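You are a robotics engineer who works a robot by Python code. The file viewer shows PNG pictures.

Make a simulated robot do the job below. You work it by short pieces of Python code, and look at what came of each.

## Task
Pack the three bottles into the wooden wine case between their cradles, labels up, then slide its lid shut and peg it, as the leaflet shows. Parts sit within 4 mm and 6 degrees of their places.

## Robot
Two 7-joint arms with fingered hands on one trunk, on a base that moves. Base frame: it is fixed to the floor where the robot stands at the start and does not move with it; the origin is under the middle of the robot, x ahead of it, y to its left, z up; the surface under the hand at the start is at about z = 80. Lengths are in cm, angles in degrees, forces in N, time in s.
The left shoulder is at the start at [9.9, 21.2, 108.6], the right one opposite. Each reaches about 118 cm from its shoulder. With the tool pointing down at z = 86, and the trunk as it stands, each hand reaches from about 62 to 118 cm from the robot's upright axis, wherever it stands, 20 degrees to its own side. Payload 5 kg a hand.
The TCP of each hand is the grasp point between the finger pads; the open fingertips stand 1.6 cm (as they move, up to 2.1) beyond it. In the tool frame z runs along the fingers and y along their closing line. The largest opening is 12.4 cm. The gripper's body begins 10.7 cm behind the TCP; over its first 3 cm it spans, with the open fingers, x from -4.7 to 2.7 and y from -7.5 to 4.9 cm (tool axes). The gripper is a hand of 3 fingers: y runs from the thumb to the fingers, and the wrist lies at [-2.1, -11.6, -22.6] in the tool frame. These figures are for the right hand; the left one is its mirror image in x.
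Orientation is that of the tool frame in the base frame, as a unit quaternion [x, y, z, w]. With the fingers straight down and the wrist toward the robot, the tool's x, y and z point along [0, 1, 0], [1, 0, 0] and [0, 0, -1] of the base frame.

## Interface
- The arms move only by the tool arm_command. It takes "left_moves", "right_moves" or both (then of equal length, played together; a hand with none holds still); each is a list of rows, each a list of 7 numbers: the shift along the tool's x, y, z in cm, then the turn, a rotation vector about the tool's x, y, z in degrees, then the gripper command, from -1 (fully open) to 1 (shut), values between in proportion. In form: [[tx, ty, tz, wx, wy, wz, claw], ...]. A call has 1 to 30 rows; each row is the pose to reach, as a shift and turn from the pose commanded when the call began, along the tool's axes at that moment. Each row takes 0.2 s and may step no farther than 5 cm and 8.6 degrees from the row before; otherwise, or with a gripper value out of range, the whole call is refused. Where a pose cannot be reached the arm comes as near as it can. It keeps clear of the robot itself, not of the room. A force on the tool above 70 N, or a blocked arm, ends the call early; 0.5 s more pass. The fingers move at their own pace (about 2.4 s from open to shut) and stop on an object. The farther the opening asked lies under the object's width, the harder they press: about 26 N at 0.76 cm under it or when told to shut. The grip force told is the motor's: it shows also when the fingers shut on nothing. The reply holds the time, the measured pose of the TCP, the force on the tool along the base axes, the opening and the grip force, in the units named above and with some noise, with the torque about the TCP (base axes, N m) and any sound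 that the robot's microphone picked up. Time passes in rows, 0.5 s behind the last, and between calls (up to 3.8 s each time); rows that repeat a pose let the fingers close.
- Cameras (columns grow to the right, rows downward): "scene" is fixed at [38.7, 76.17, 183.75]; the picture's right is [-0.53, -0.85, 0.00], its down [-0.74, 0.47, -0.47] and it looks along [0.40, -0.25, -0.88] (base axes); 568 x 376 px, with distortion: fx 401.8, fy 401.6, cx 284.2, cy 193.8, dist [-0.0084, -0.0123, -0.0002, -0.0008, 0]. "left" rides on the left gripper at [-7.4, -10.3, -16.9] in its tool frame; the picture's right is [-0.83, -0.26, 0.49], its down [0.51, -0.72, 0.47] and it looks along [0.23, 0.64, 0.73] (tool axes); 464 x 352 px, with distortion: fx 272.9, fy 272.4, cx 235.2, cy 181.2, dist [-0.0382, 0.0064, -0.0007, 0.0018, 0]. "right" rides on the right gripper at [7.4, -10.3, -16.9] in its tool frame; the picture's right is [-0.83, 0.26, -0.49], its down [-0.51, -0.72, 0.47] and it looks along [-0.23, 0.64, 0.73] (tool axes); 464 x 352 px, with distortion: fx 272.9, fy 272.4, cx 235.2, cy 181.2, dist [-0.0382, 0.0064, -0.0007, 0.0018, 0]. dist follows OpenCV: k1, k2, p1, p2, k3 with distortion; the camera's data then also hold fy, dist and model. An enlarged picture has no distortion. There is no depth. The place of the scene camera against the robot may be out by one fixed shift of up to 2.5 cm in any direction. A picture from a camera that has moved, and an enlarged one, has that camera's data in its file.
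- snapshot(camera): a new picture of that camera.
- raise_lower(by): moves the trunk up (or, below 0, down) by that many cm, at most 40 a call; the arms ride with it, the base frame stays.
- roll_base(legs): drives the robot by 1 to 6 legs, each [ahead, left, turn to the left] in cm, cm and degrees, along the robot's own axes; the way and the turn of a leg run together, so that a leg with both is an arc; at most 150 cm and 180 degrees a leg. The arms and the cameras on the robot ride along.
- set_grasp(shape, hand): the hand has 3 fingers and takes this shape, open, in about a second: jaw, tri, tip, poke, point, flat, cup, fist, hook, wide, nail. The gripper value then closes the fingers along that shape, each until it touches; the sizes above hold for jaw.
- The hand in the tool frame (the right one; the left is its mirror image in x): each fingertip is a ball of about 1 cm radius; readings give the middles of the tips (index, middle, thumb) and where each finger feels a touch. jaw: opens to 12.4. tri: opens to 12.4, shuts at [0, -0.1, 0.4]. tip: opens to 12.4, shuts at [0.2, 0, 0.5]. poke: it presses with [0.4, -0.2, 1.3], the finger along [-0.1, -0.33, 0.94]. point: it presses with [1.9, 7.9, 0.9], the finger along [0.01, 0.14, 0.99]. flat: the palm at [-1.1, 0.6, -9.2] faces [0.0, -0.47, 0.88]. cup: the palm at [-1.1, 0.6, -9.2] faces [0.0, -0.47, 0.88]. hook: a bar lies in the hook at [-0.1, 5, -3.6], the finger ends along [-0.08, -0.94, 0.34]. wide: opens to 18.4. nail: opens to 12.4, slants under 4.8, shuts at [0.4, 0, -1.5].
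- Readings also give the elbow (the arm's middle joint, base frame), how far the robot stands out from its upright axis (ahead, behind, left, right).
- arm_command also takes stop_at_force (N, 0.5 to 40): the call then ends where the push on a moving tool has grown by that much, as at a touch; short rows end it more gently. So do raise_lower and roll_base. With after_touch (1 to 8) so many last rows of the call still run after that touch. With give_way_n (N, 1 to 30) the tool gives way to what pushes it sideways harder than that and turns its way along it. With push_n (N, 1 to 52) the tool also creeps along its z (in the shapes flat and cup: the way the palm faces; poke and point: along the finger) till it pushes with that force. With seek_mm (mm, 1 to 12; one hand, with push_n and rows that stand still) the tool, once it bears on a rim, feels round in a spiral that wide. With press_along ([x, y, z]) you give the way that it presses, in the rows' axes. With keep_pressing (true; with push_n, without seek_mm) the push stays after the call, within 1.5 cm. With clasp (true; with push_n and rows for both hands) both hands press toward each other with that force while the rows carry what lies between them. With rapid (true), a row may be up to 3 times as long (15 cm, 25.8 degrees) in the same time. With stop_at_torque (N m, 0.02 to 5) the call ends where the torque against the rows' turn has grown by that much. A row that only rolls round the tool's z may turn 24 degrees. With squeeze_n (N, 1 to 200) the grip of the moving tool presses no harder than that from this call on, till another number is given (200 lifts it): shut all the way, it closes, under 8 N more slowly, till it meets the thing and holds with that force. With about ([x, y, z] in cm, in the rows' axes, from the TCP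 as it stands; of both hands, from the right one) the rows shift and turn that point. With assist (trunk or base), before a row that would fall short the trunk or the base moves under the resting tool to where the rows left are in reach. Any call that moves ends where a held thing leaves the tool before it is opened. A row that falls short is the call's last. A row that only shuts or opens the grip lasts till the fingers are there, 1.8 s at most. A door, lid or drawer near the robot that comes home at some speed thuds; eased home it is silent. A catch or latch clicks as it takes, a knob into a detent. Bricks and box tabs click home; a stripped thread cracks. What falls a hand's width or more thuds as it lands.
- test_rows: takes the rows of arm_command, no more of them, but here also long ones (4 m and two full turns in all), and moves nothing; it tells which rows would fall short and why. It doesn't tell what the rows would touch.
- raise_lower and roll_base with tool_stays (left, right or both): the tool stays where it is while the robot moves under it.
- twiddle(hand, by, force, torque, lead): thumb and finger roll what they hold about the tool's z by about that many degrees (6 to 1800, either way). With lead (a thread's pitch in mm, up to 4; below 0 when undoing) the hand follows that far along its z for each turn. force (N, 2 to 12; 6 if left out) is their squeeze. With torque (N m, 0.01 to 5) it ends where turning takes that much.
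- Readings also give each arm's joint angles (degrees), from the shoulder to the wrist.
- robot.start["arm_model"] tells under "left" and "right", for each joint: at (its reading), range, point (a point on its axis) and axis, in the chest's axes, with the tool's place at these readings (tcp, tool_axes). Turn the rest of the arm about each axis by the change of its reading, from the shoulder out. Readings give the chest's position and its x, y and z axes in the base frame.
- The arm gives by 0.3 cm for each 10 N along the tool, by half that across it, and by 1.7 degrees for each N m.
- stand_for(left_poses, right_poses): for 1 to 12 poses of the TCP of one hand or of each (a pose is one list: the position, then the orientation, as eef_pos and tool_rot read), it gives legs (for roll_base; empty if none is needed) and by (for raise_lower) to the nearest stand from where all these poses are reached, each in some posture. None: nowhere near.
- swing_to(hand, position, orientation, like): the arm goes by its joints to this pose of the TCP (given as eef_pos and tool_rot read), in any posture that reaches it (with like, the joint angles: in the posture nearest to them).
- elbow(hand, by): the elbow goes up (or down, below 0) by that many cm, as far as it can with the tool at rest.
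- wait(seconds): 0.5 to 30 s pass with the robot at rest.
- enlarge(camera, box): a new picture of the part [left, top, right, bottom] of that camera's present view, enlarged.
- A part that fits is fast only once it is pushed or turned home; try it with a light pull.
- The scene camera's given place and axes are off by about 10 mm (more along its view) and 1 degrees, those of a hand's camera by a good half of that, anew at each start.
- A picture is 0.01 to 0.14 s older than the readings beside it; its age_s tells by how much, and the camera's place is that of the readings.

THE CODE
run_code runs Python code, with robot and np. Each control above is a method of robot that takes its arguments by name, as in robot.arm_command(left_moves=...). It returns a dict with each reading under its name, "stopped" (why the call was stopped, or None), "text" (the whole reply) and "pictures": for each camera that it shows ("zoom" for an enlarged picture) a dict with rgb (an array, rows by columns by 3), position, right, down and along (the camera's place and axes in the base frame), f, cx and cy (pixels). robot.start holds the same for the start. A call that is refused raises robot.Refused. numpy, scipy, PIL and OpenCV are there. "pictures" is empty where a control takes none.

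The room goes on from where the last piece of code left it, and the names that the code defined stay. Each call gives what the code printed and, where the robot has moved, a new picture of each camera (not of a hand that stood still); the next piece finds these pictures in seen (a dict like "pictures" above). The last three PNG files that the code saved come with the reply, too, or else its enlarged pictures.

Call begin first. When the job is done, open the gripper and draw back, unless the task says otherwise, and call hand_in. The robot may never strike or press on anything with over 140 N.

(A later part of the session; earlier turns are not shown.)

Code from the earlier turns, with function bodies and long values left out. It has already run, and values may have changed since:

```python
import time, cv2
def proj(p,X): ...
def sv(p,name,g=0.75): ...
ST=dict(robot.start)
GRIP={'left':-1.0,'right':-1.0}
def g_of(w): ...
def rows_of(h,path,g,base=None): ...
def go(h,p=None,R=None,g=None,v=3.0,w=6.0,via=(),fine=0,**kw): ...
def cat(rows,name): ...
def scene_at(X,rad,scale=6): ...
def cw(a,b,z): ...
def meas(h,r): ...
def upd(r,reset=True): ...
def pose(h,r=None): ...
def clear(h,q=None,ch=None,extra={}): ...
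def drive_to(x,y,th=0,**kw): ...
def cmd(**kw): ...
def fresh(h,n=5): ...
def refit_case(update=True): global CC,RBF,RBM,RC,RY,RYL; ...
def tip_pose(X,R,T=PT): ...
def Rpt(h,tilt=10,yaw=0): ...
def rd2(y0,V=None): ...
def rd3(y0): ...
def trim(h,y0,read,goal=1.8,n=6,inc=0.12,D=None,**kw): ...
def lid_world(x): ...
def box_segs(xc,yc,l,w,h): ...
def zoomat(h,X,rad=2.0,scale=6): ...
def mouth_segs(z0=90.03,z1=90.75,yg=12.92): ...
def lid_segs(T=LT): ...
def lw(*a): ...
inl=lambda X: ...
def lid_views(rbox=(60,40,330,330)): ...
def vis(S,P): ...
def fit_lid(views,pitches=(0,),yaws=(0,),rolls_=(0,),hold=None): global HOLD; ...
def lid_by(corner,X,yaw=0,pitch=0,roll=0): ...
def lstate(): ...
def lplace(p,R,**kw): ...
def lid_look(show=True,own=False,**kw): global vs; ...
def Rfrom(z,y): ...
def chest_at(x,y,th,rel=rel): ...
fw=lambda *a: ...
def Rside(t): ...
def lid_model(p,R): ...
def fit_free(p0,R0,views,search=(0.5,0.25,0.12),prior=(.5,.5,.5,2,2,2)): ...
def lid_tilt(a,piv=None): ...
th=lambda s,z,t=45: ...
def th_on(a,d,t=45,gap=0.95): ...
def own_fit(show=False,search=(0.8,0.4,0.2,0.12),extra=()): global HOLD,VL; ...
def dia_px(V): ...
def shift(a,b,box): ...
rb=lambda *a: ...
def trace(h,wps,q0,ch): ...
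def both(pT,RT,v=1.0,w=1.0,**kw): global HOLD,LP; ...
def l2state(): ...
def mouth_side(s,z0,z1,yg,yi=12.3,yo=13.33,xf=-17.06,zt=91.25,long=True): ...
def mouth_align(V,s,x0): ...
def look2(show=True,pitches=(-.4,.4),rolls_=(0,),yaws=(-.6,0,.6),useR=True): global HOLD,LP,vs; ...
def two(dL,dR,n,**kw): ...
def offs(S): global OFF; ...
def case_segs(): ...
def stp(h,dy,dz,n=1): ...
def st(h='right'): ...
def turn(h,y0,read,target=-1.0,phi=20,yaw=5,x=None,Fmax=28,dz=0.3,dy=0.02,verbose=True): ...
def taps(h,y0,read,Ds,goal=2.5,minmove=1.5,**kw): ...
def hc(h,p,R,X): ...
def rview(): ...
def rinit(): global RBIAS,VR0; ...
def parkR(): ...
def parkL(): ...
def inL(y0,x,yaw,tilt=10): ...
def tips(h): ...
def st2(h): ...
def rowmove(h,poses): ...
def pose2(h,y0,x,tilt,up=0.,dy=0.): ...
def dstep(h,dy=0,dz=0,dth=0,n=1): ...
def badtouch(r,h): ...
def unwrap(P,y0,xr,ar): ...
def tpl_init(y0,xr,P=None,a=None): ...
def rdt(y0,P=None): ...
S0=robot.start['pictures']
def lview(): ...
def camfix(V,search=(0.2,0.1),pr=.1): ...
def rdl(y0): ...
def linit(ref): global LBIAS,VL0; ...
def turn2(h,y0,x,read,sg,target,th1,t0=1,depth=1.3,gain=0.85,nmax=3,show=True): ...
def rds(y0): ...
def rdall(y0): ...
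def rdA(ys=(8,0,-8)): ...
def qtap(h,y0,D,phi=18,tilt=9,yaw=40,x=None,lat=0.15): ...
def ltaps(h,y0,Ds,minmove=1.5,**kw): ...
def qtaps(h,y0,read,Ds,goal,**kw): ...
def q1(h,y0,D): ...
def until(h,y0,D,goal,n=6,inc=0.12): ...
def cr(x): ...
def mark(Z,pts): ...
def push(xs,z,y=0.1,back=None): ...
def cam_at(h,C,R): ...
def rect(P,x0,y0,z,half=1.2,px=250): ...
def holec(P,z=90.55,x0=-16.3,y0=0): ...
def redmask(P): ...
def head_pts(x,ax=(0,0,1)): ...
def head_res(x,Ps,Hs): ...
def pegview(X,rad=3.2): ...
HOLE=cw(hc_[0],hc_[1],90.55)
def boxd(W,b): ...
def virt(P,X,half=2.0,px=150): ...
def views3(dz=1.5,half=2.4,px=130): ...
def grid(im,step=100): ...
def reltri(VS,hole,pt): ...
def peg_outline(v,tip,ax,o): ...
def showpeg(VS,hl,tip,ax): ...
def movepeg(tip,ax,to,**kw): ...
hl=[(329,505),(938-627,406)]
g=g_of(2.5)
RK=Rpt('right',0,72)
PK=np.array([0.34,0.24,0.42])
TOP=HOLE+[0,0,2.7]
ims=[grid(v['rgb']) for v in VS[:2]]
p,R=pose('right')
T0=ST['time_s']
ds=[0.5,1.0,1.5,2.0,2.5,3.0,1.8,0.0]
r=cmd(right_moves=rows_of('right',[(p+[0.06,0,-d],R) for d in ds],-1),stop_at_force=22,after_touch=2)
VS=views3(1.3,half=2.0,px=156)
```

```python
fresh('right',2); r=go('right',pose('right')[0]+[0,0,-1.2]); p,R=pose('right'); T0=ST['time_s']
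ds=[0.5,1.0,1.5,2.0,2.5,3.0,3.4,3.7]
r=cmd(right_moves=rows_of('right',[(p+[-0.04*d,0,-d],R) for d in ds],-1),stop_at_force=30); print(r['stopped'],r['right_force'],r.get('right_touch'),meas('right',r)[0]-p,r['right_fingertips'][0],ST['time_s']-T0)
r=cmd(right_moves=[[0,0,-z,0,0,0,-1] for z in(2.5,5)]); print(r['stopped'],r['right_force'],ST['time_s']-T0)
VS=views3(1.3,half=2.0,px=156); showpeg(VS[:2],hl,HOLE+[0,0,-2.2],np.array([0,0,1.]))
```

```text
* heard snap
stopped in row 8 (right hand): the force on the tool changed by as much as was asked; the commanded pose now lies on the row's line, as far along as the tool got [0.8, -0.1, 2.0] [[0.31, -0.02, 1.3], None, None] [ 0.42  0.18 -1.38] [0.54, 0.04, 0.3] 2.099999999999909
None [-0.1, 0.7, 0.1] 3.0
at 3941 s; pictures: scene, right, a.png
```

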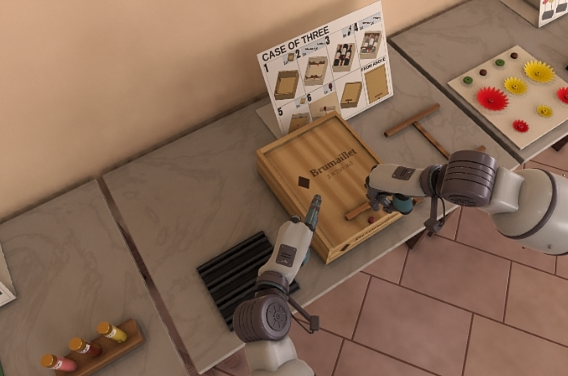

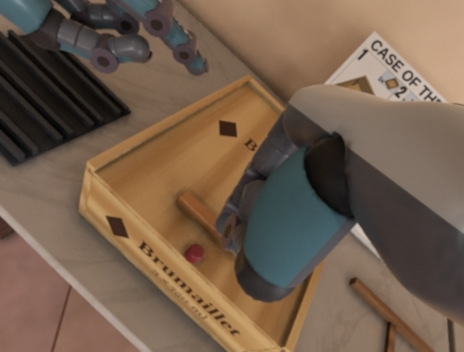

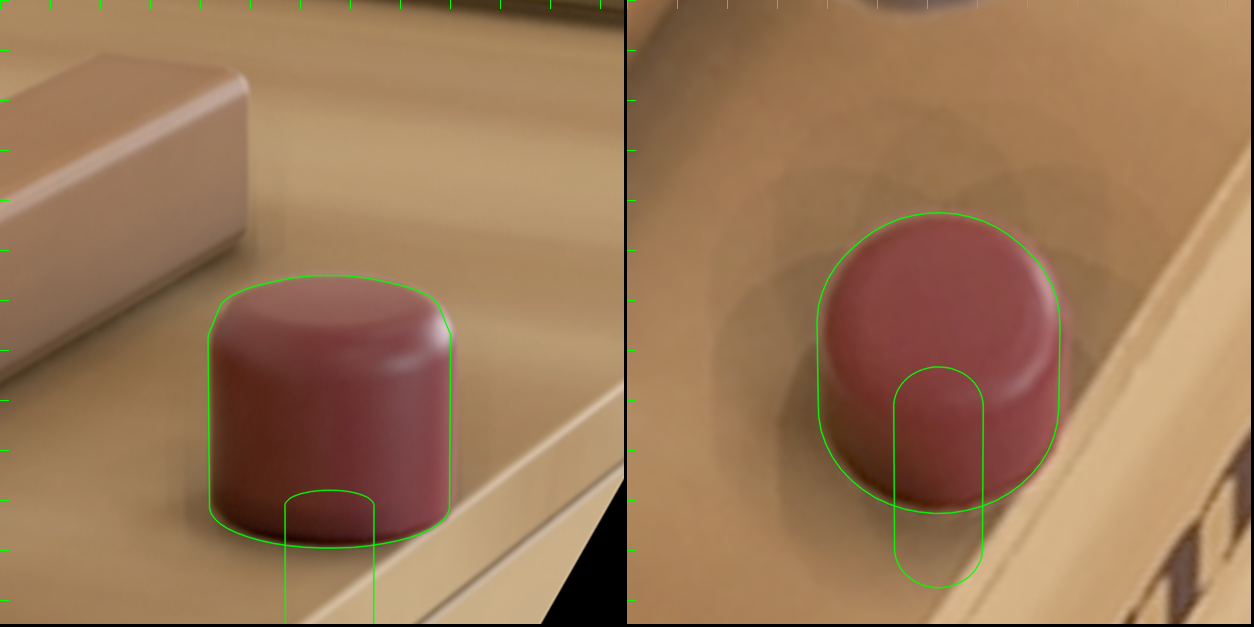

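```python
p,R=pose('right'); r=go('right',[52,18,108],R,via=[(p+[0,0,8],R)]); print(r['stopped'])
p,R=pose('left'); r=go('left',p+[-12,12,14],R,via=[(p+[0,2,8],R)]); print(r['stopped'],clear('left'),clear('right'))
drive_to(-55,38,0.2)
for h in('left','right'):
    upd(robot.set_grasp(shape='jaw',hand=h)); GRIP[h]=-1
print(ST['left_opening'],ST['right_opening'],ST['left_eef_pos'],ST['right_eef_pos'])
upd(robot.wait(seconds=3))
S=refit_case(); now=robot.snapshot(camera='scene')['pictures']['scene']['rgb']
cat([[cv2.resize(i,None,fx=1.7,fy=1.7,interpolation=cv2.INTER_CUBIC) for i in(S0['scene']['rgb'],now)]],'a.png')
sv(scene_at(cw(-2,-2,88),25,6),'b.png')
```

```text
None
None {} {}
drive None [-55.84, 38.61, -0.2] dt 2.5
12.38 11.44 [33.33, 64.18, 110.13] [26.29, 17.23, 108.08]
case step [-0.01 -0.   -0.  ] now [81.18 35.54  0.  ] 0.85
at 3961 s; pictures: scene, right, left, a.png, b.png
```

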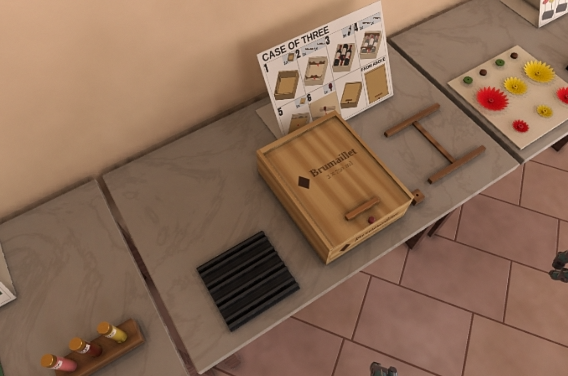

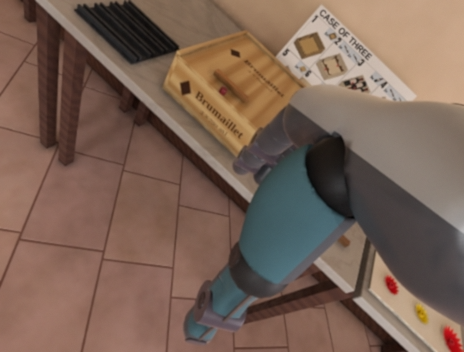

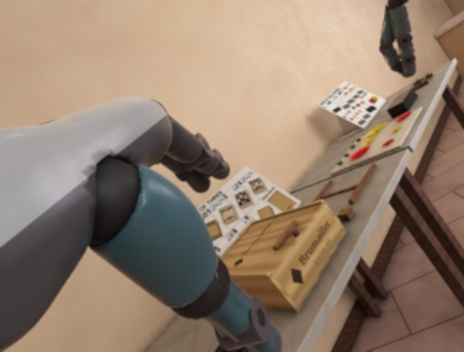

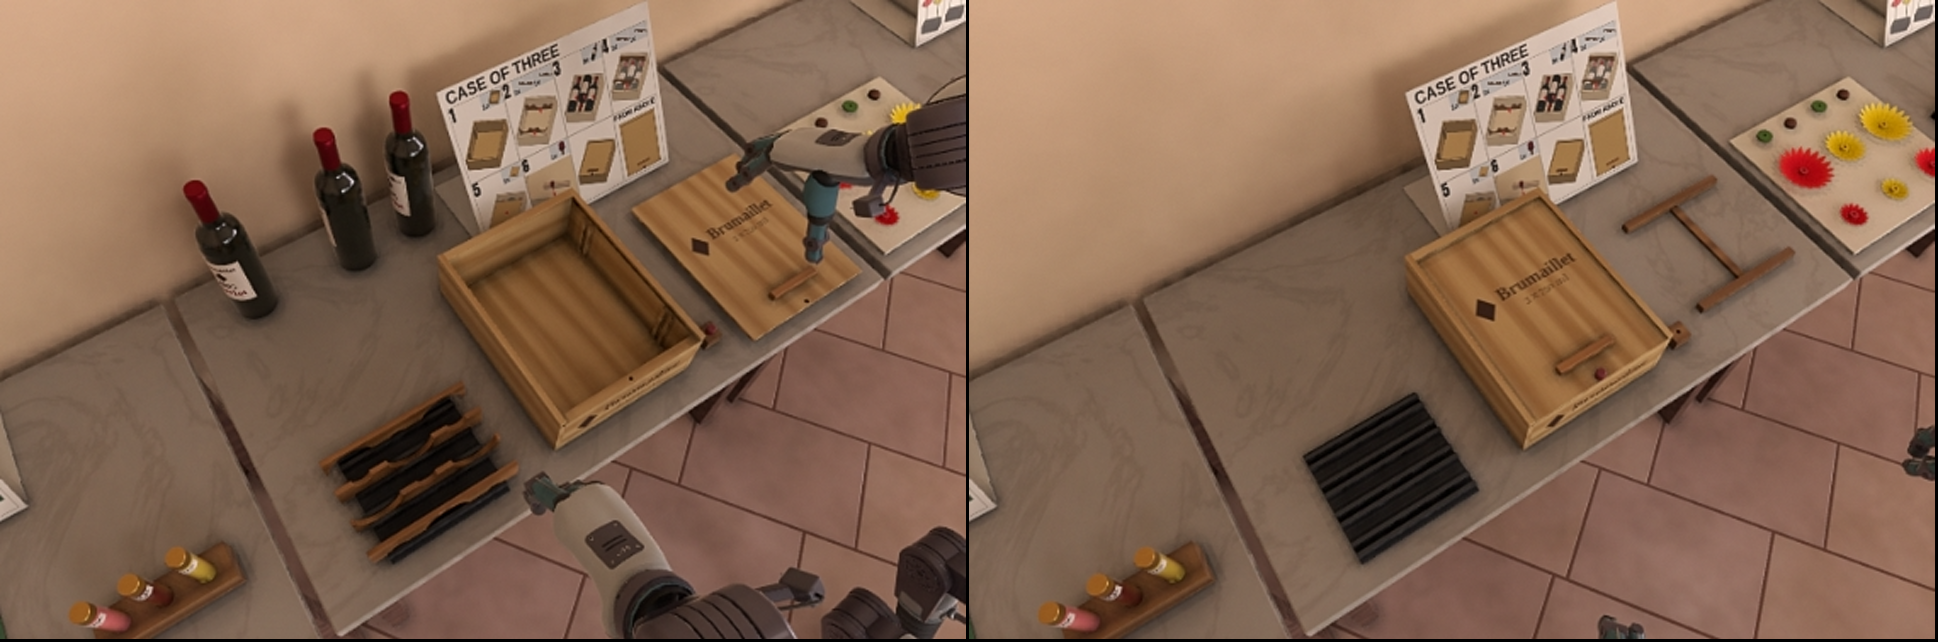

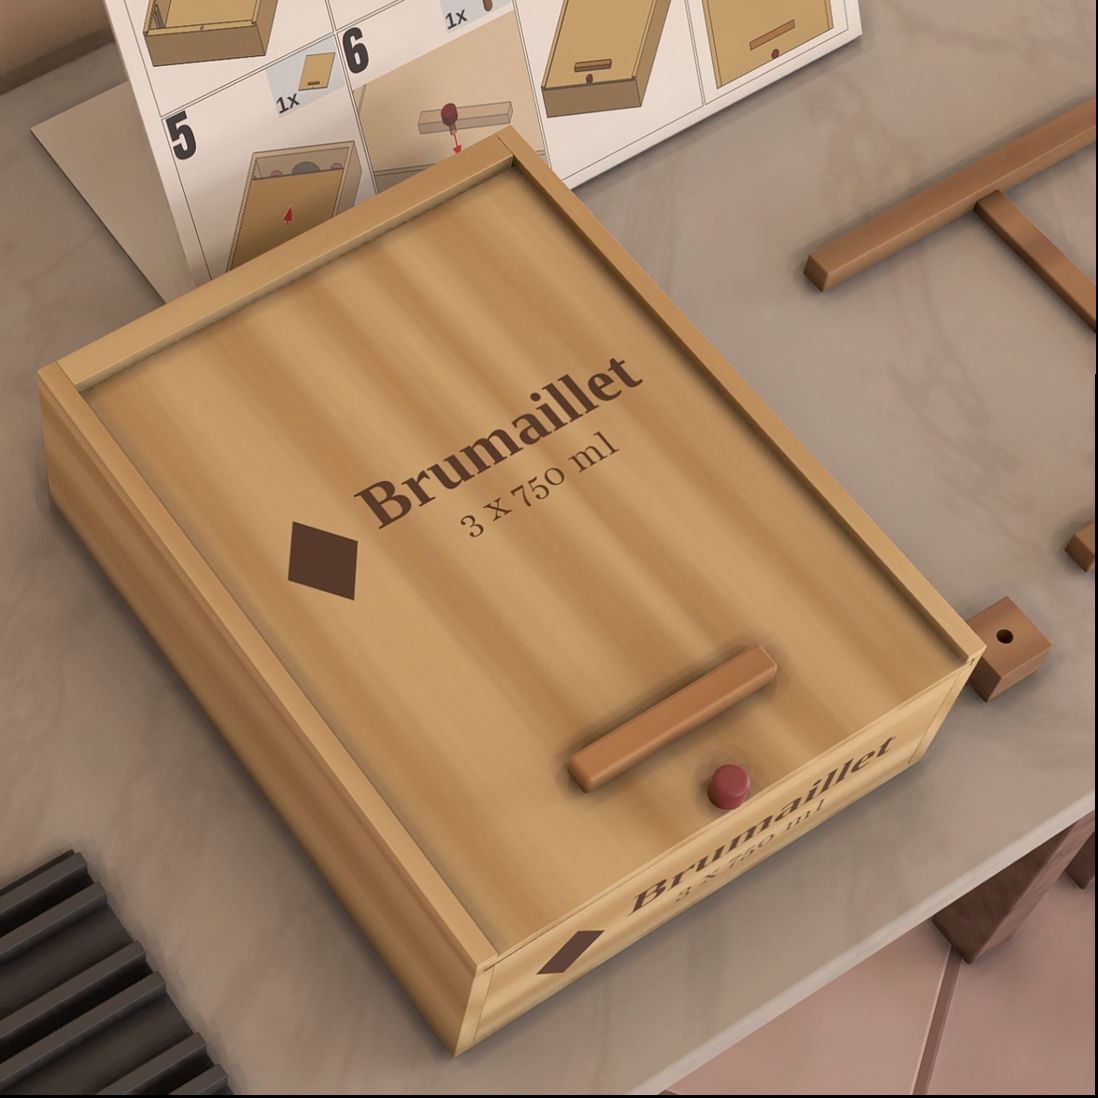

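Request:
hand_in()

```text
Handed in.
```

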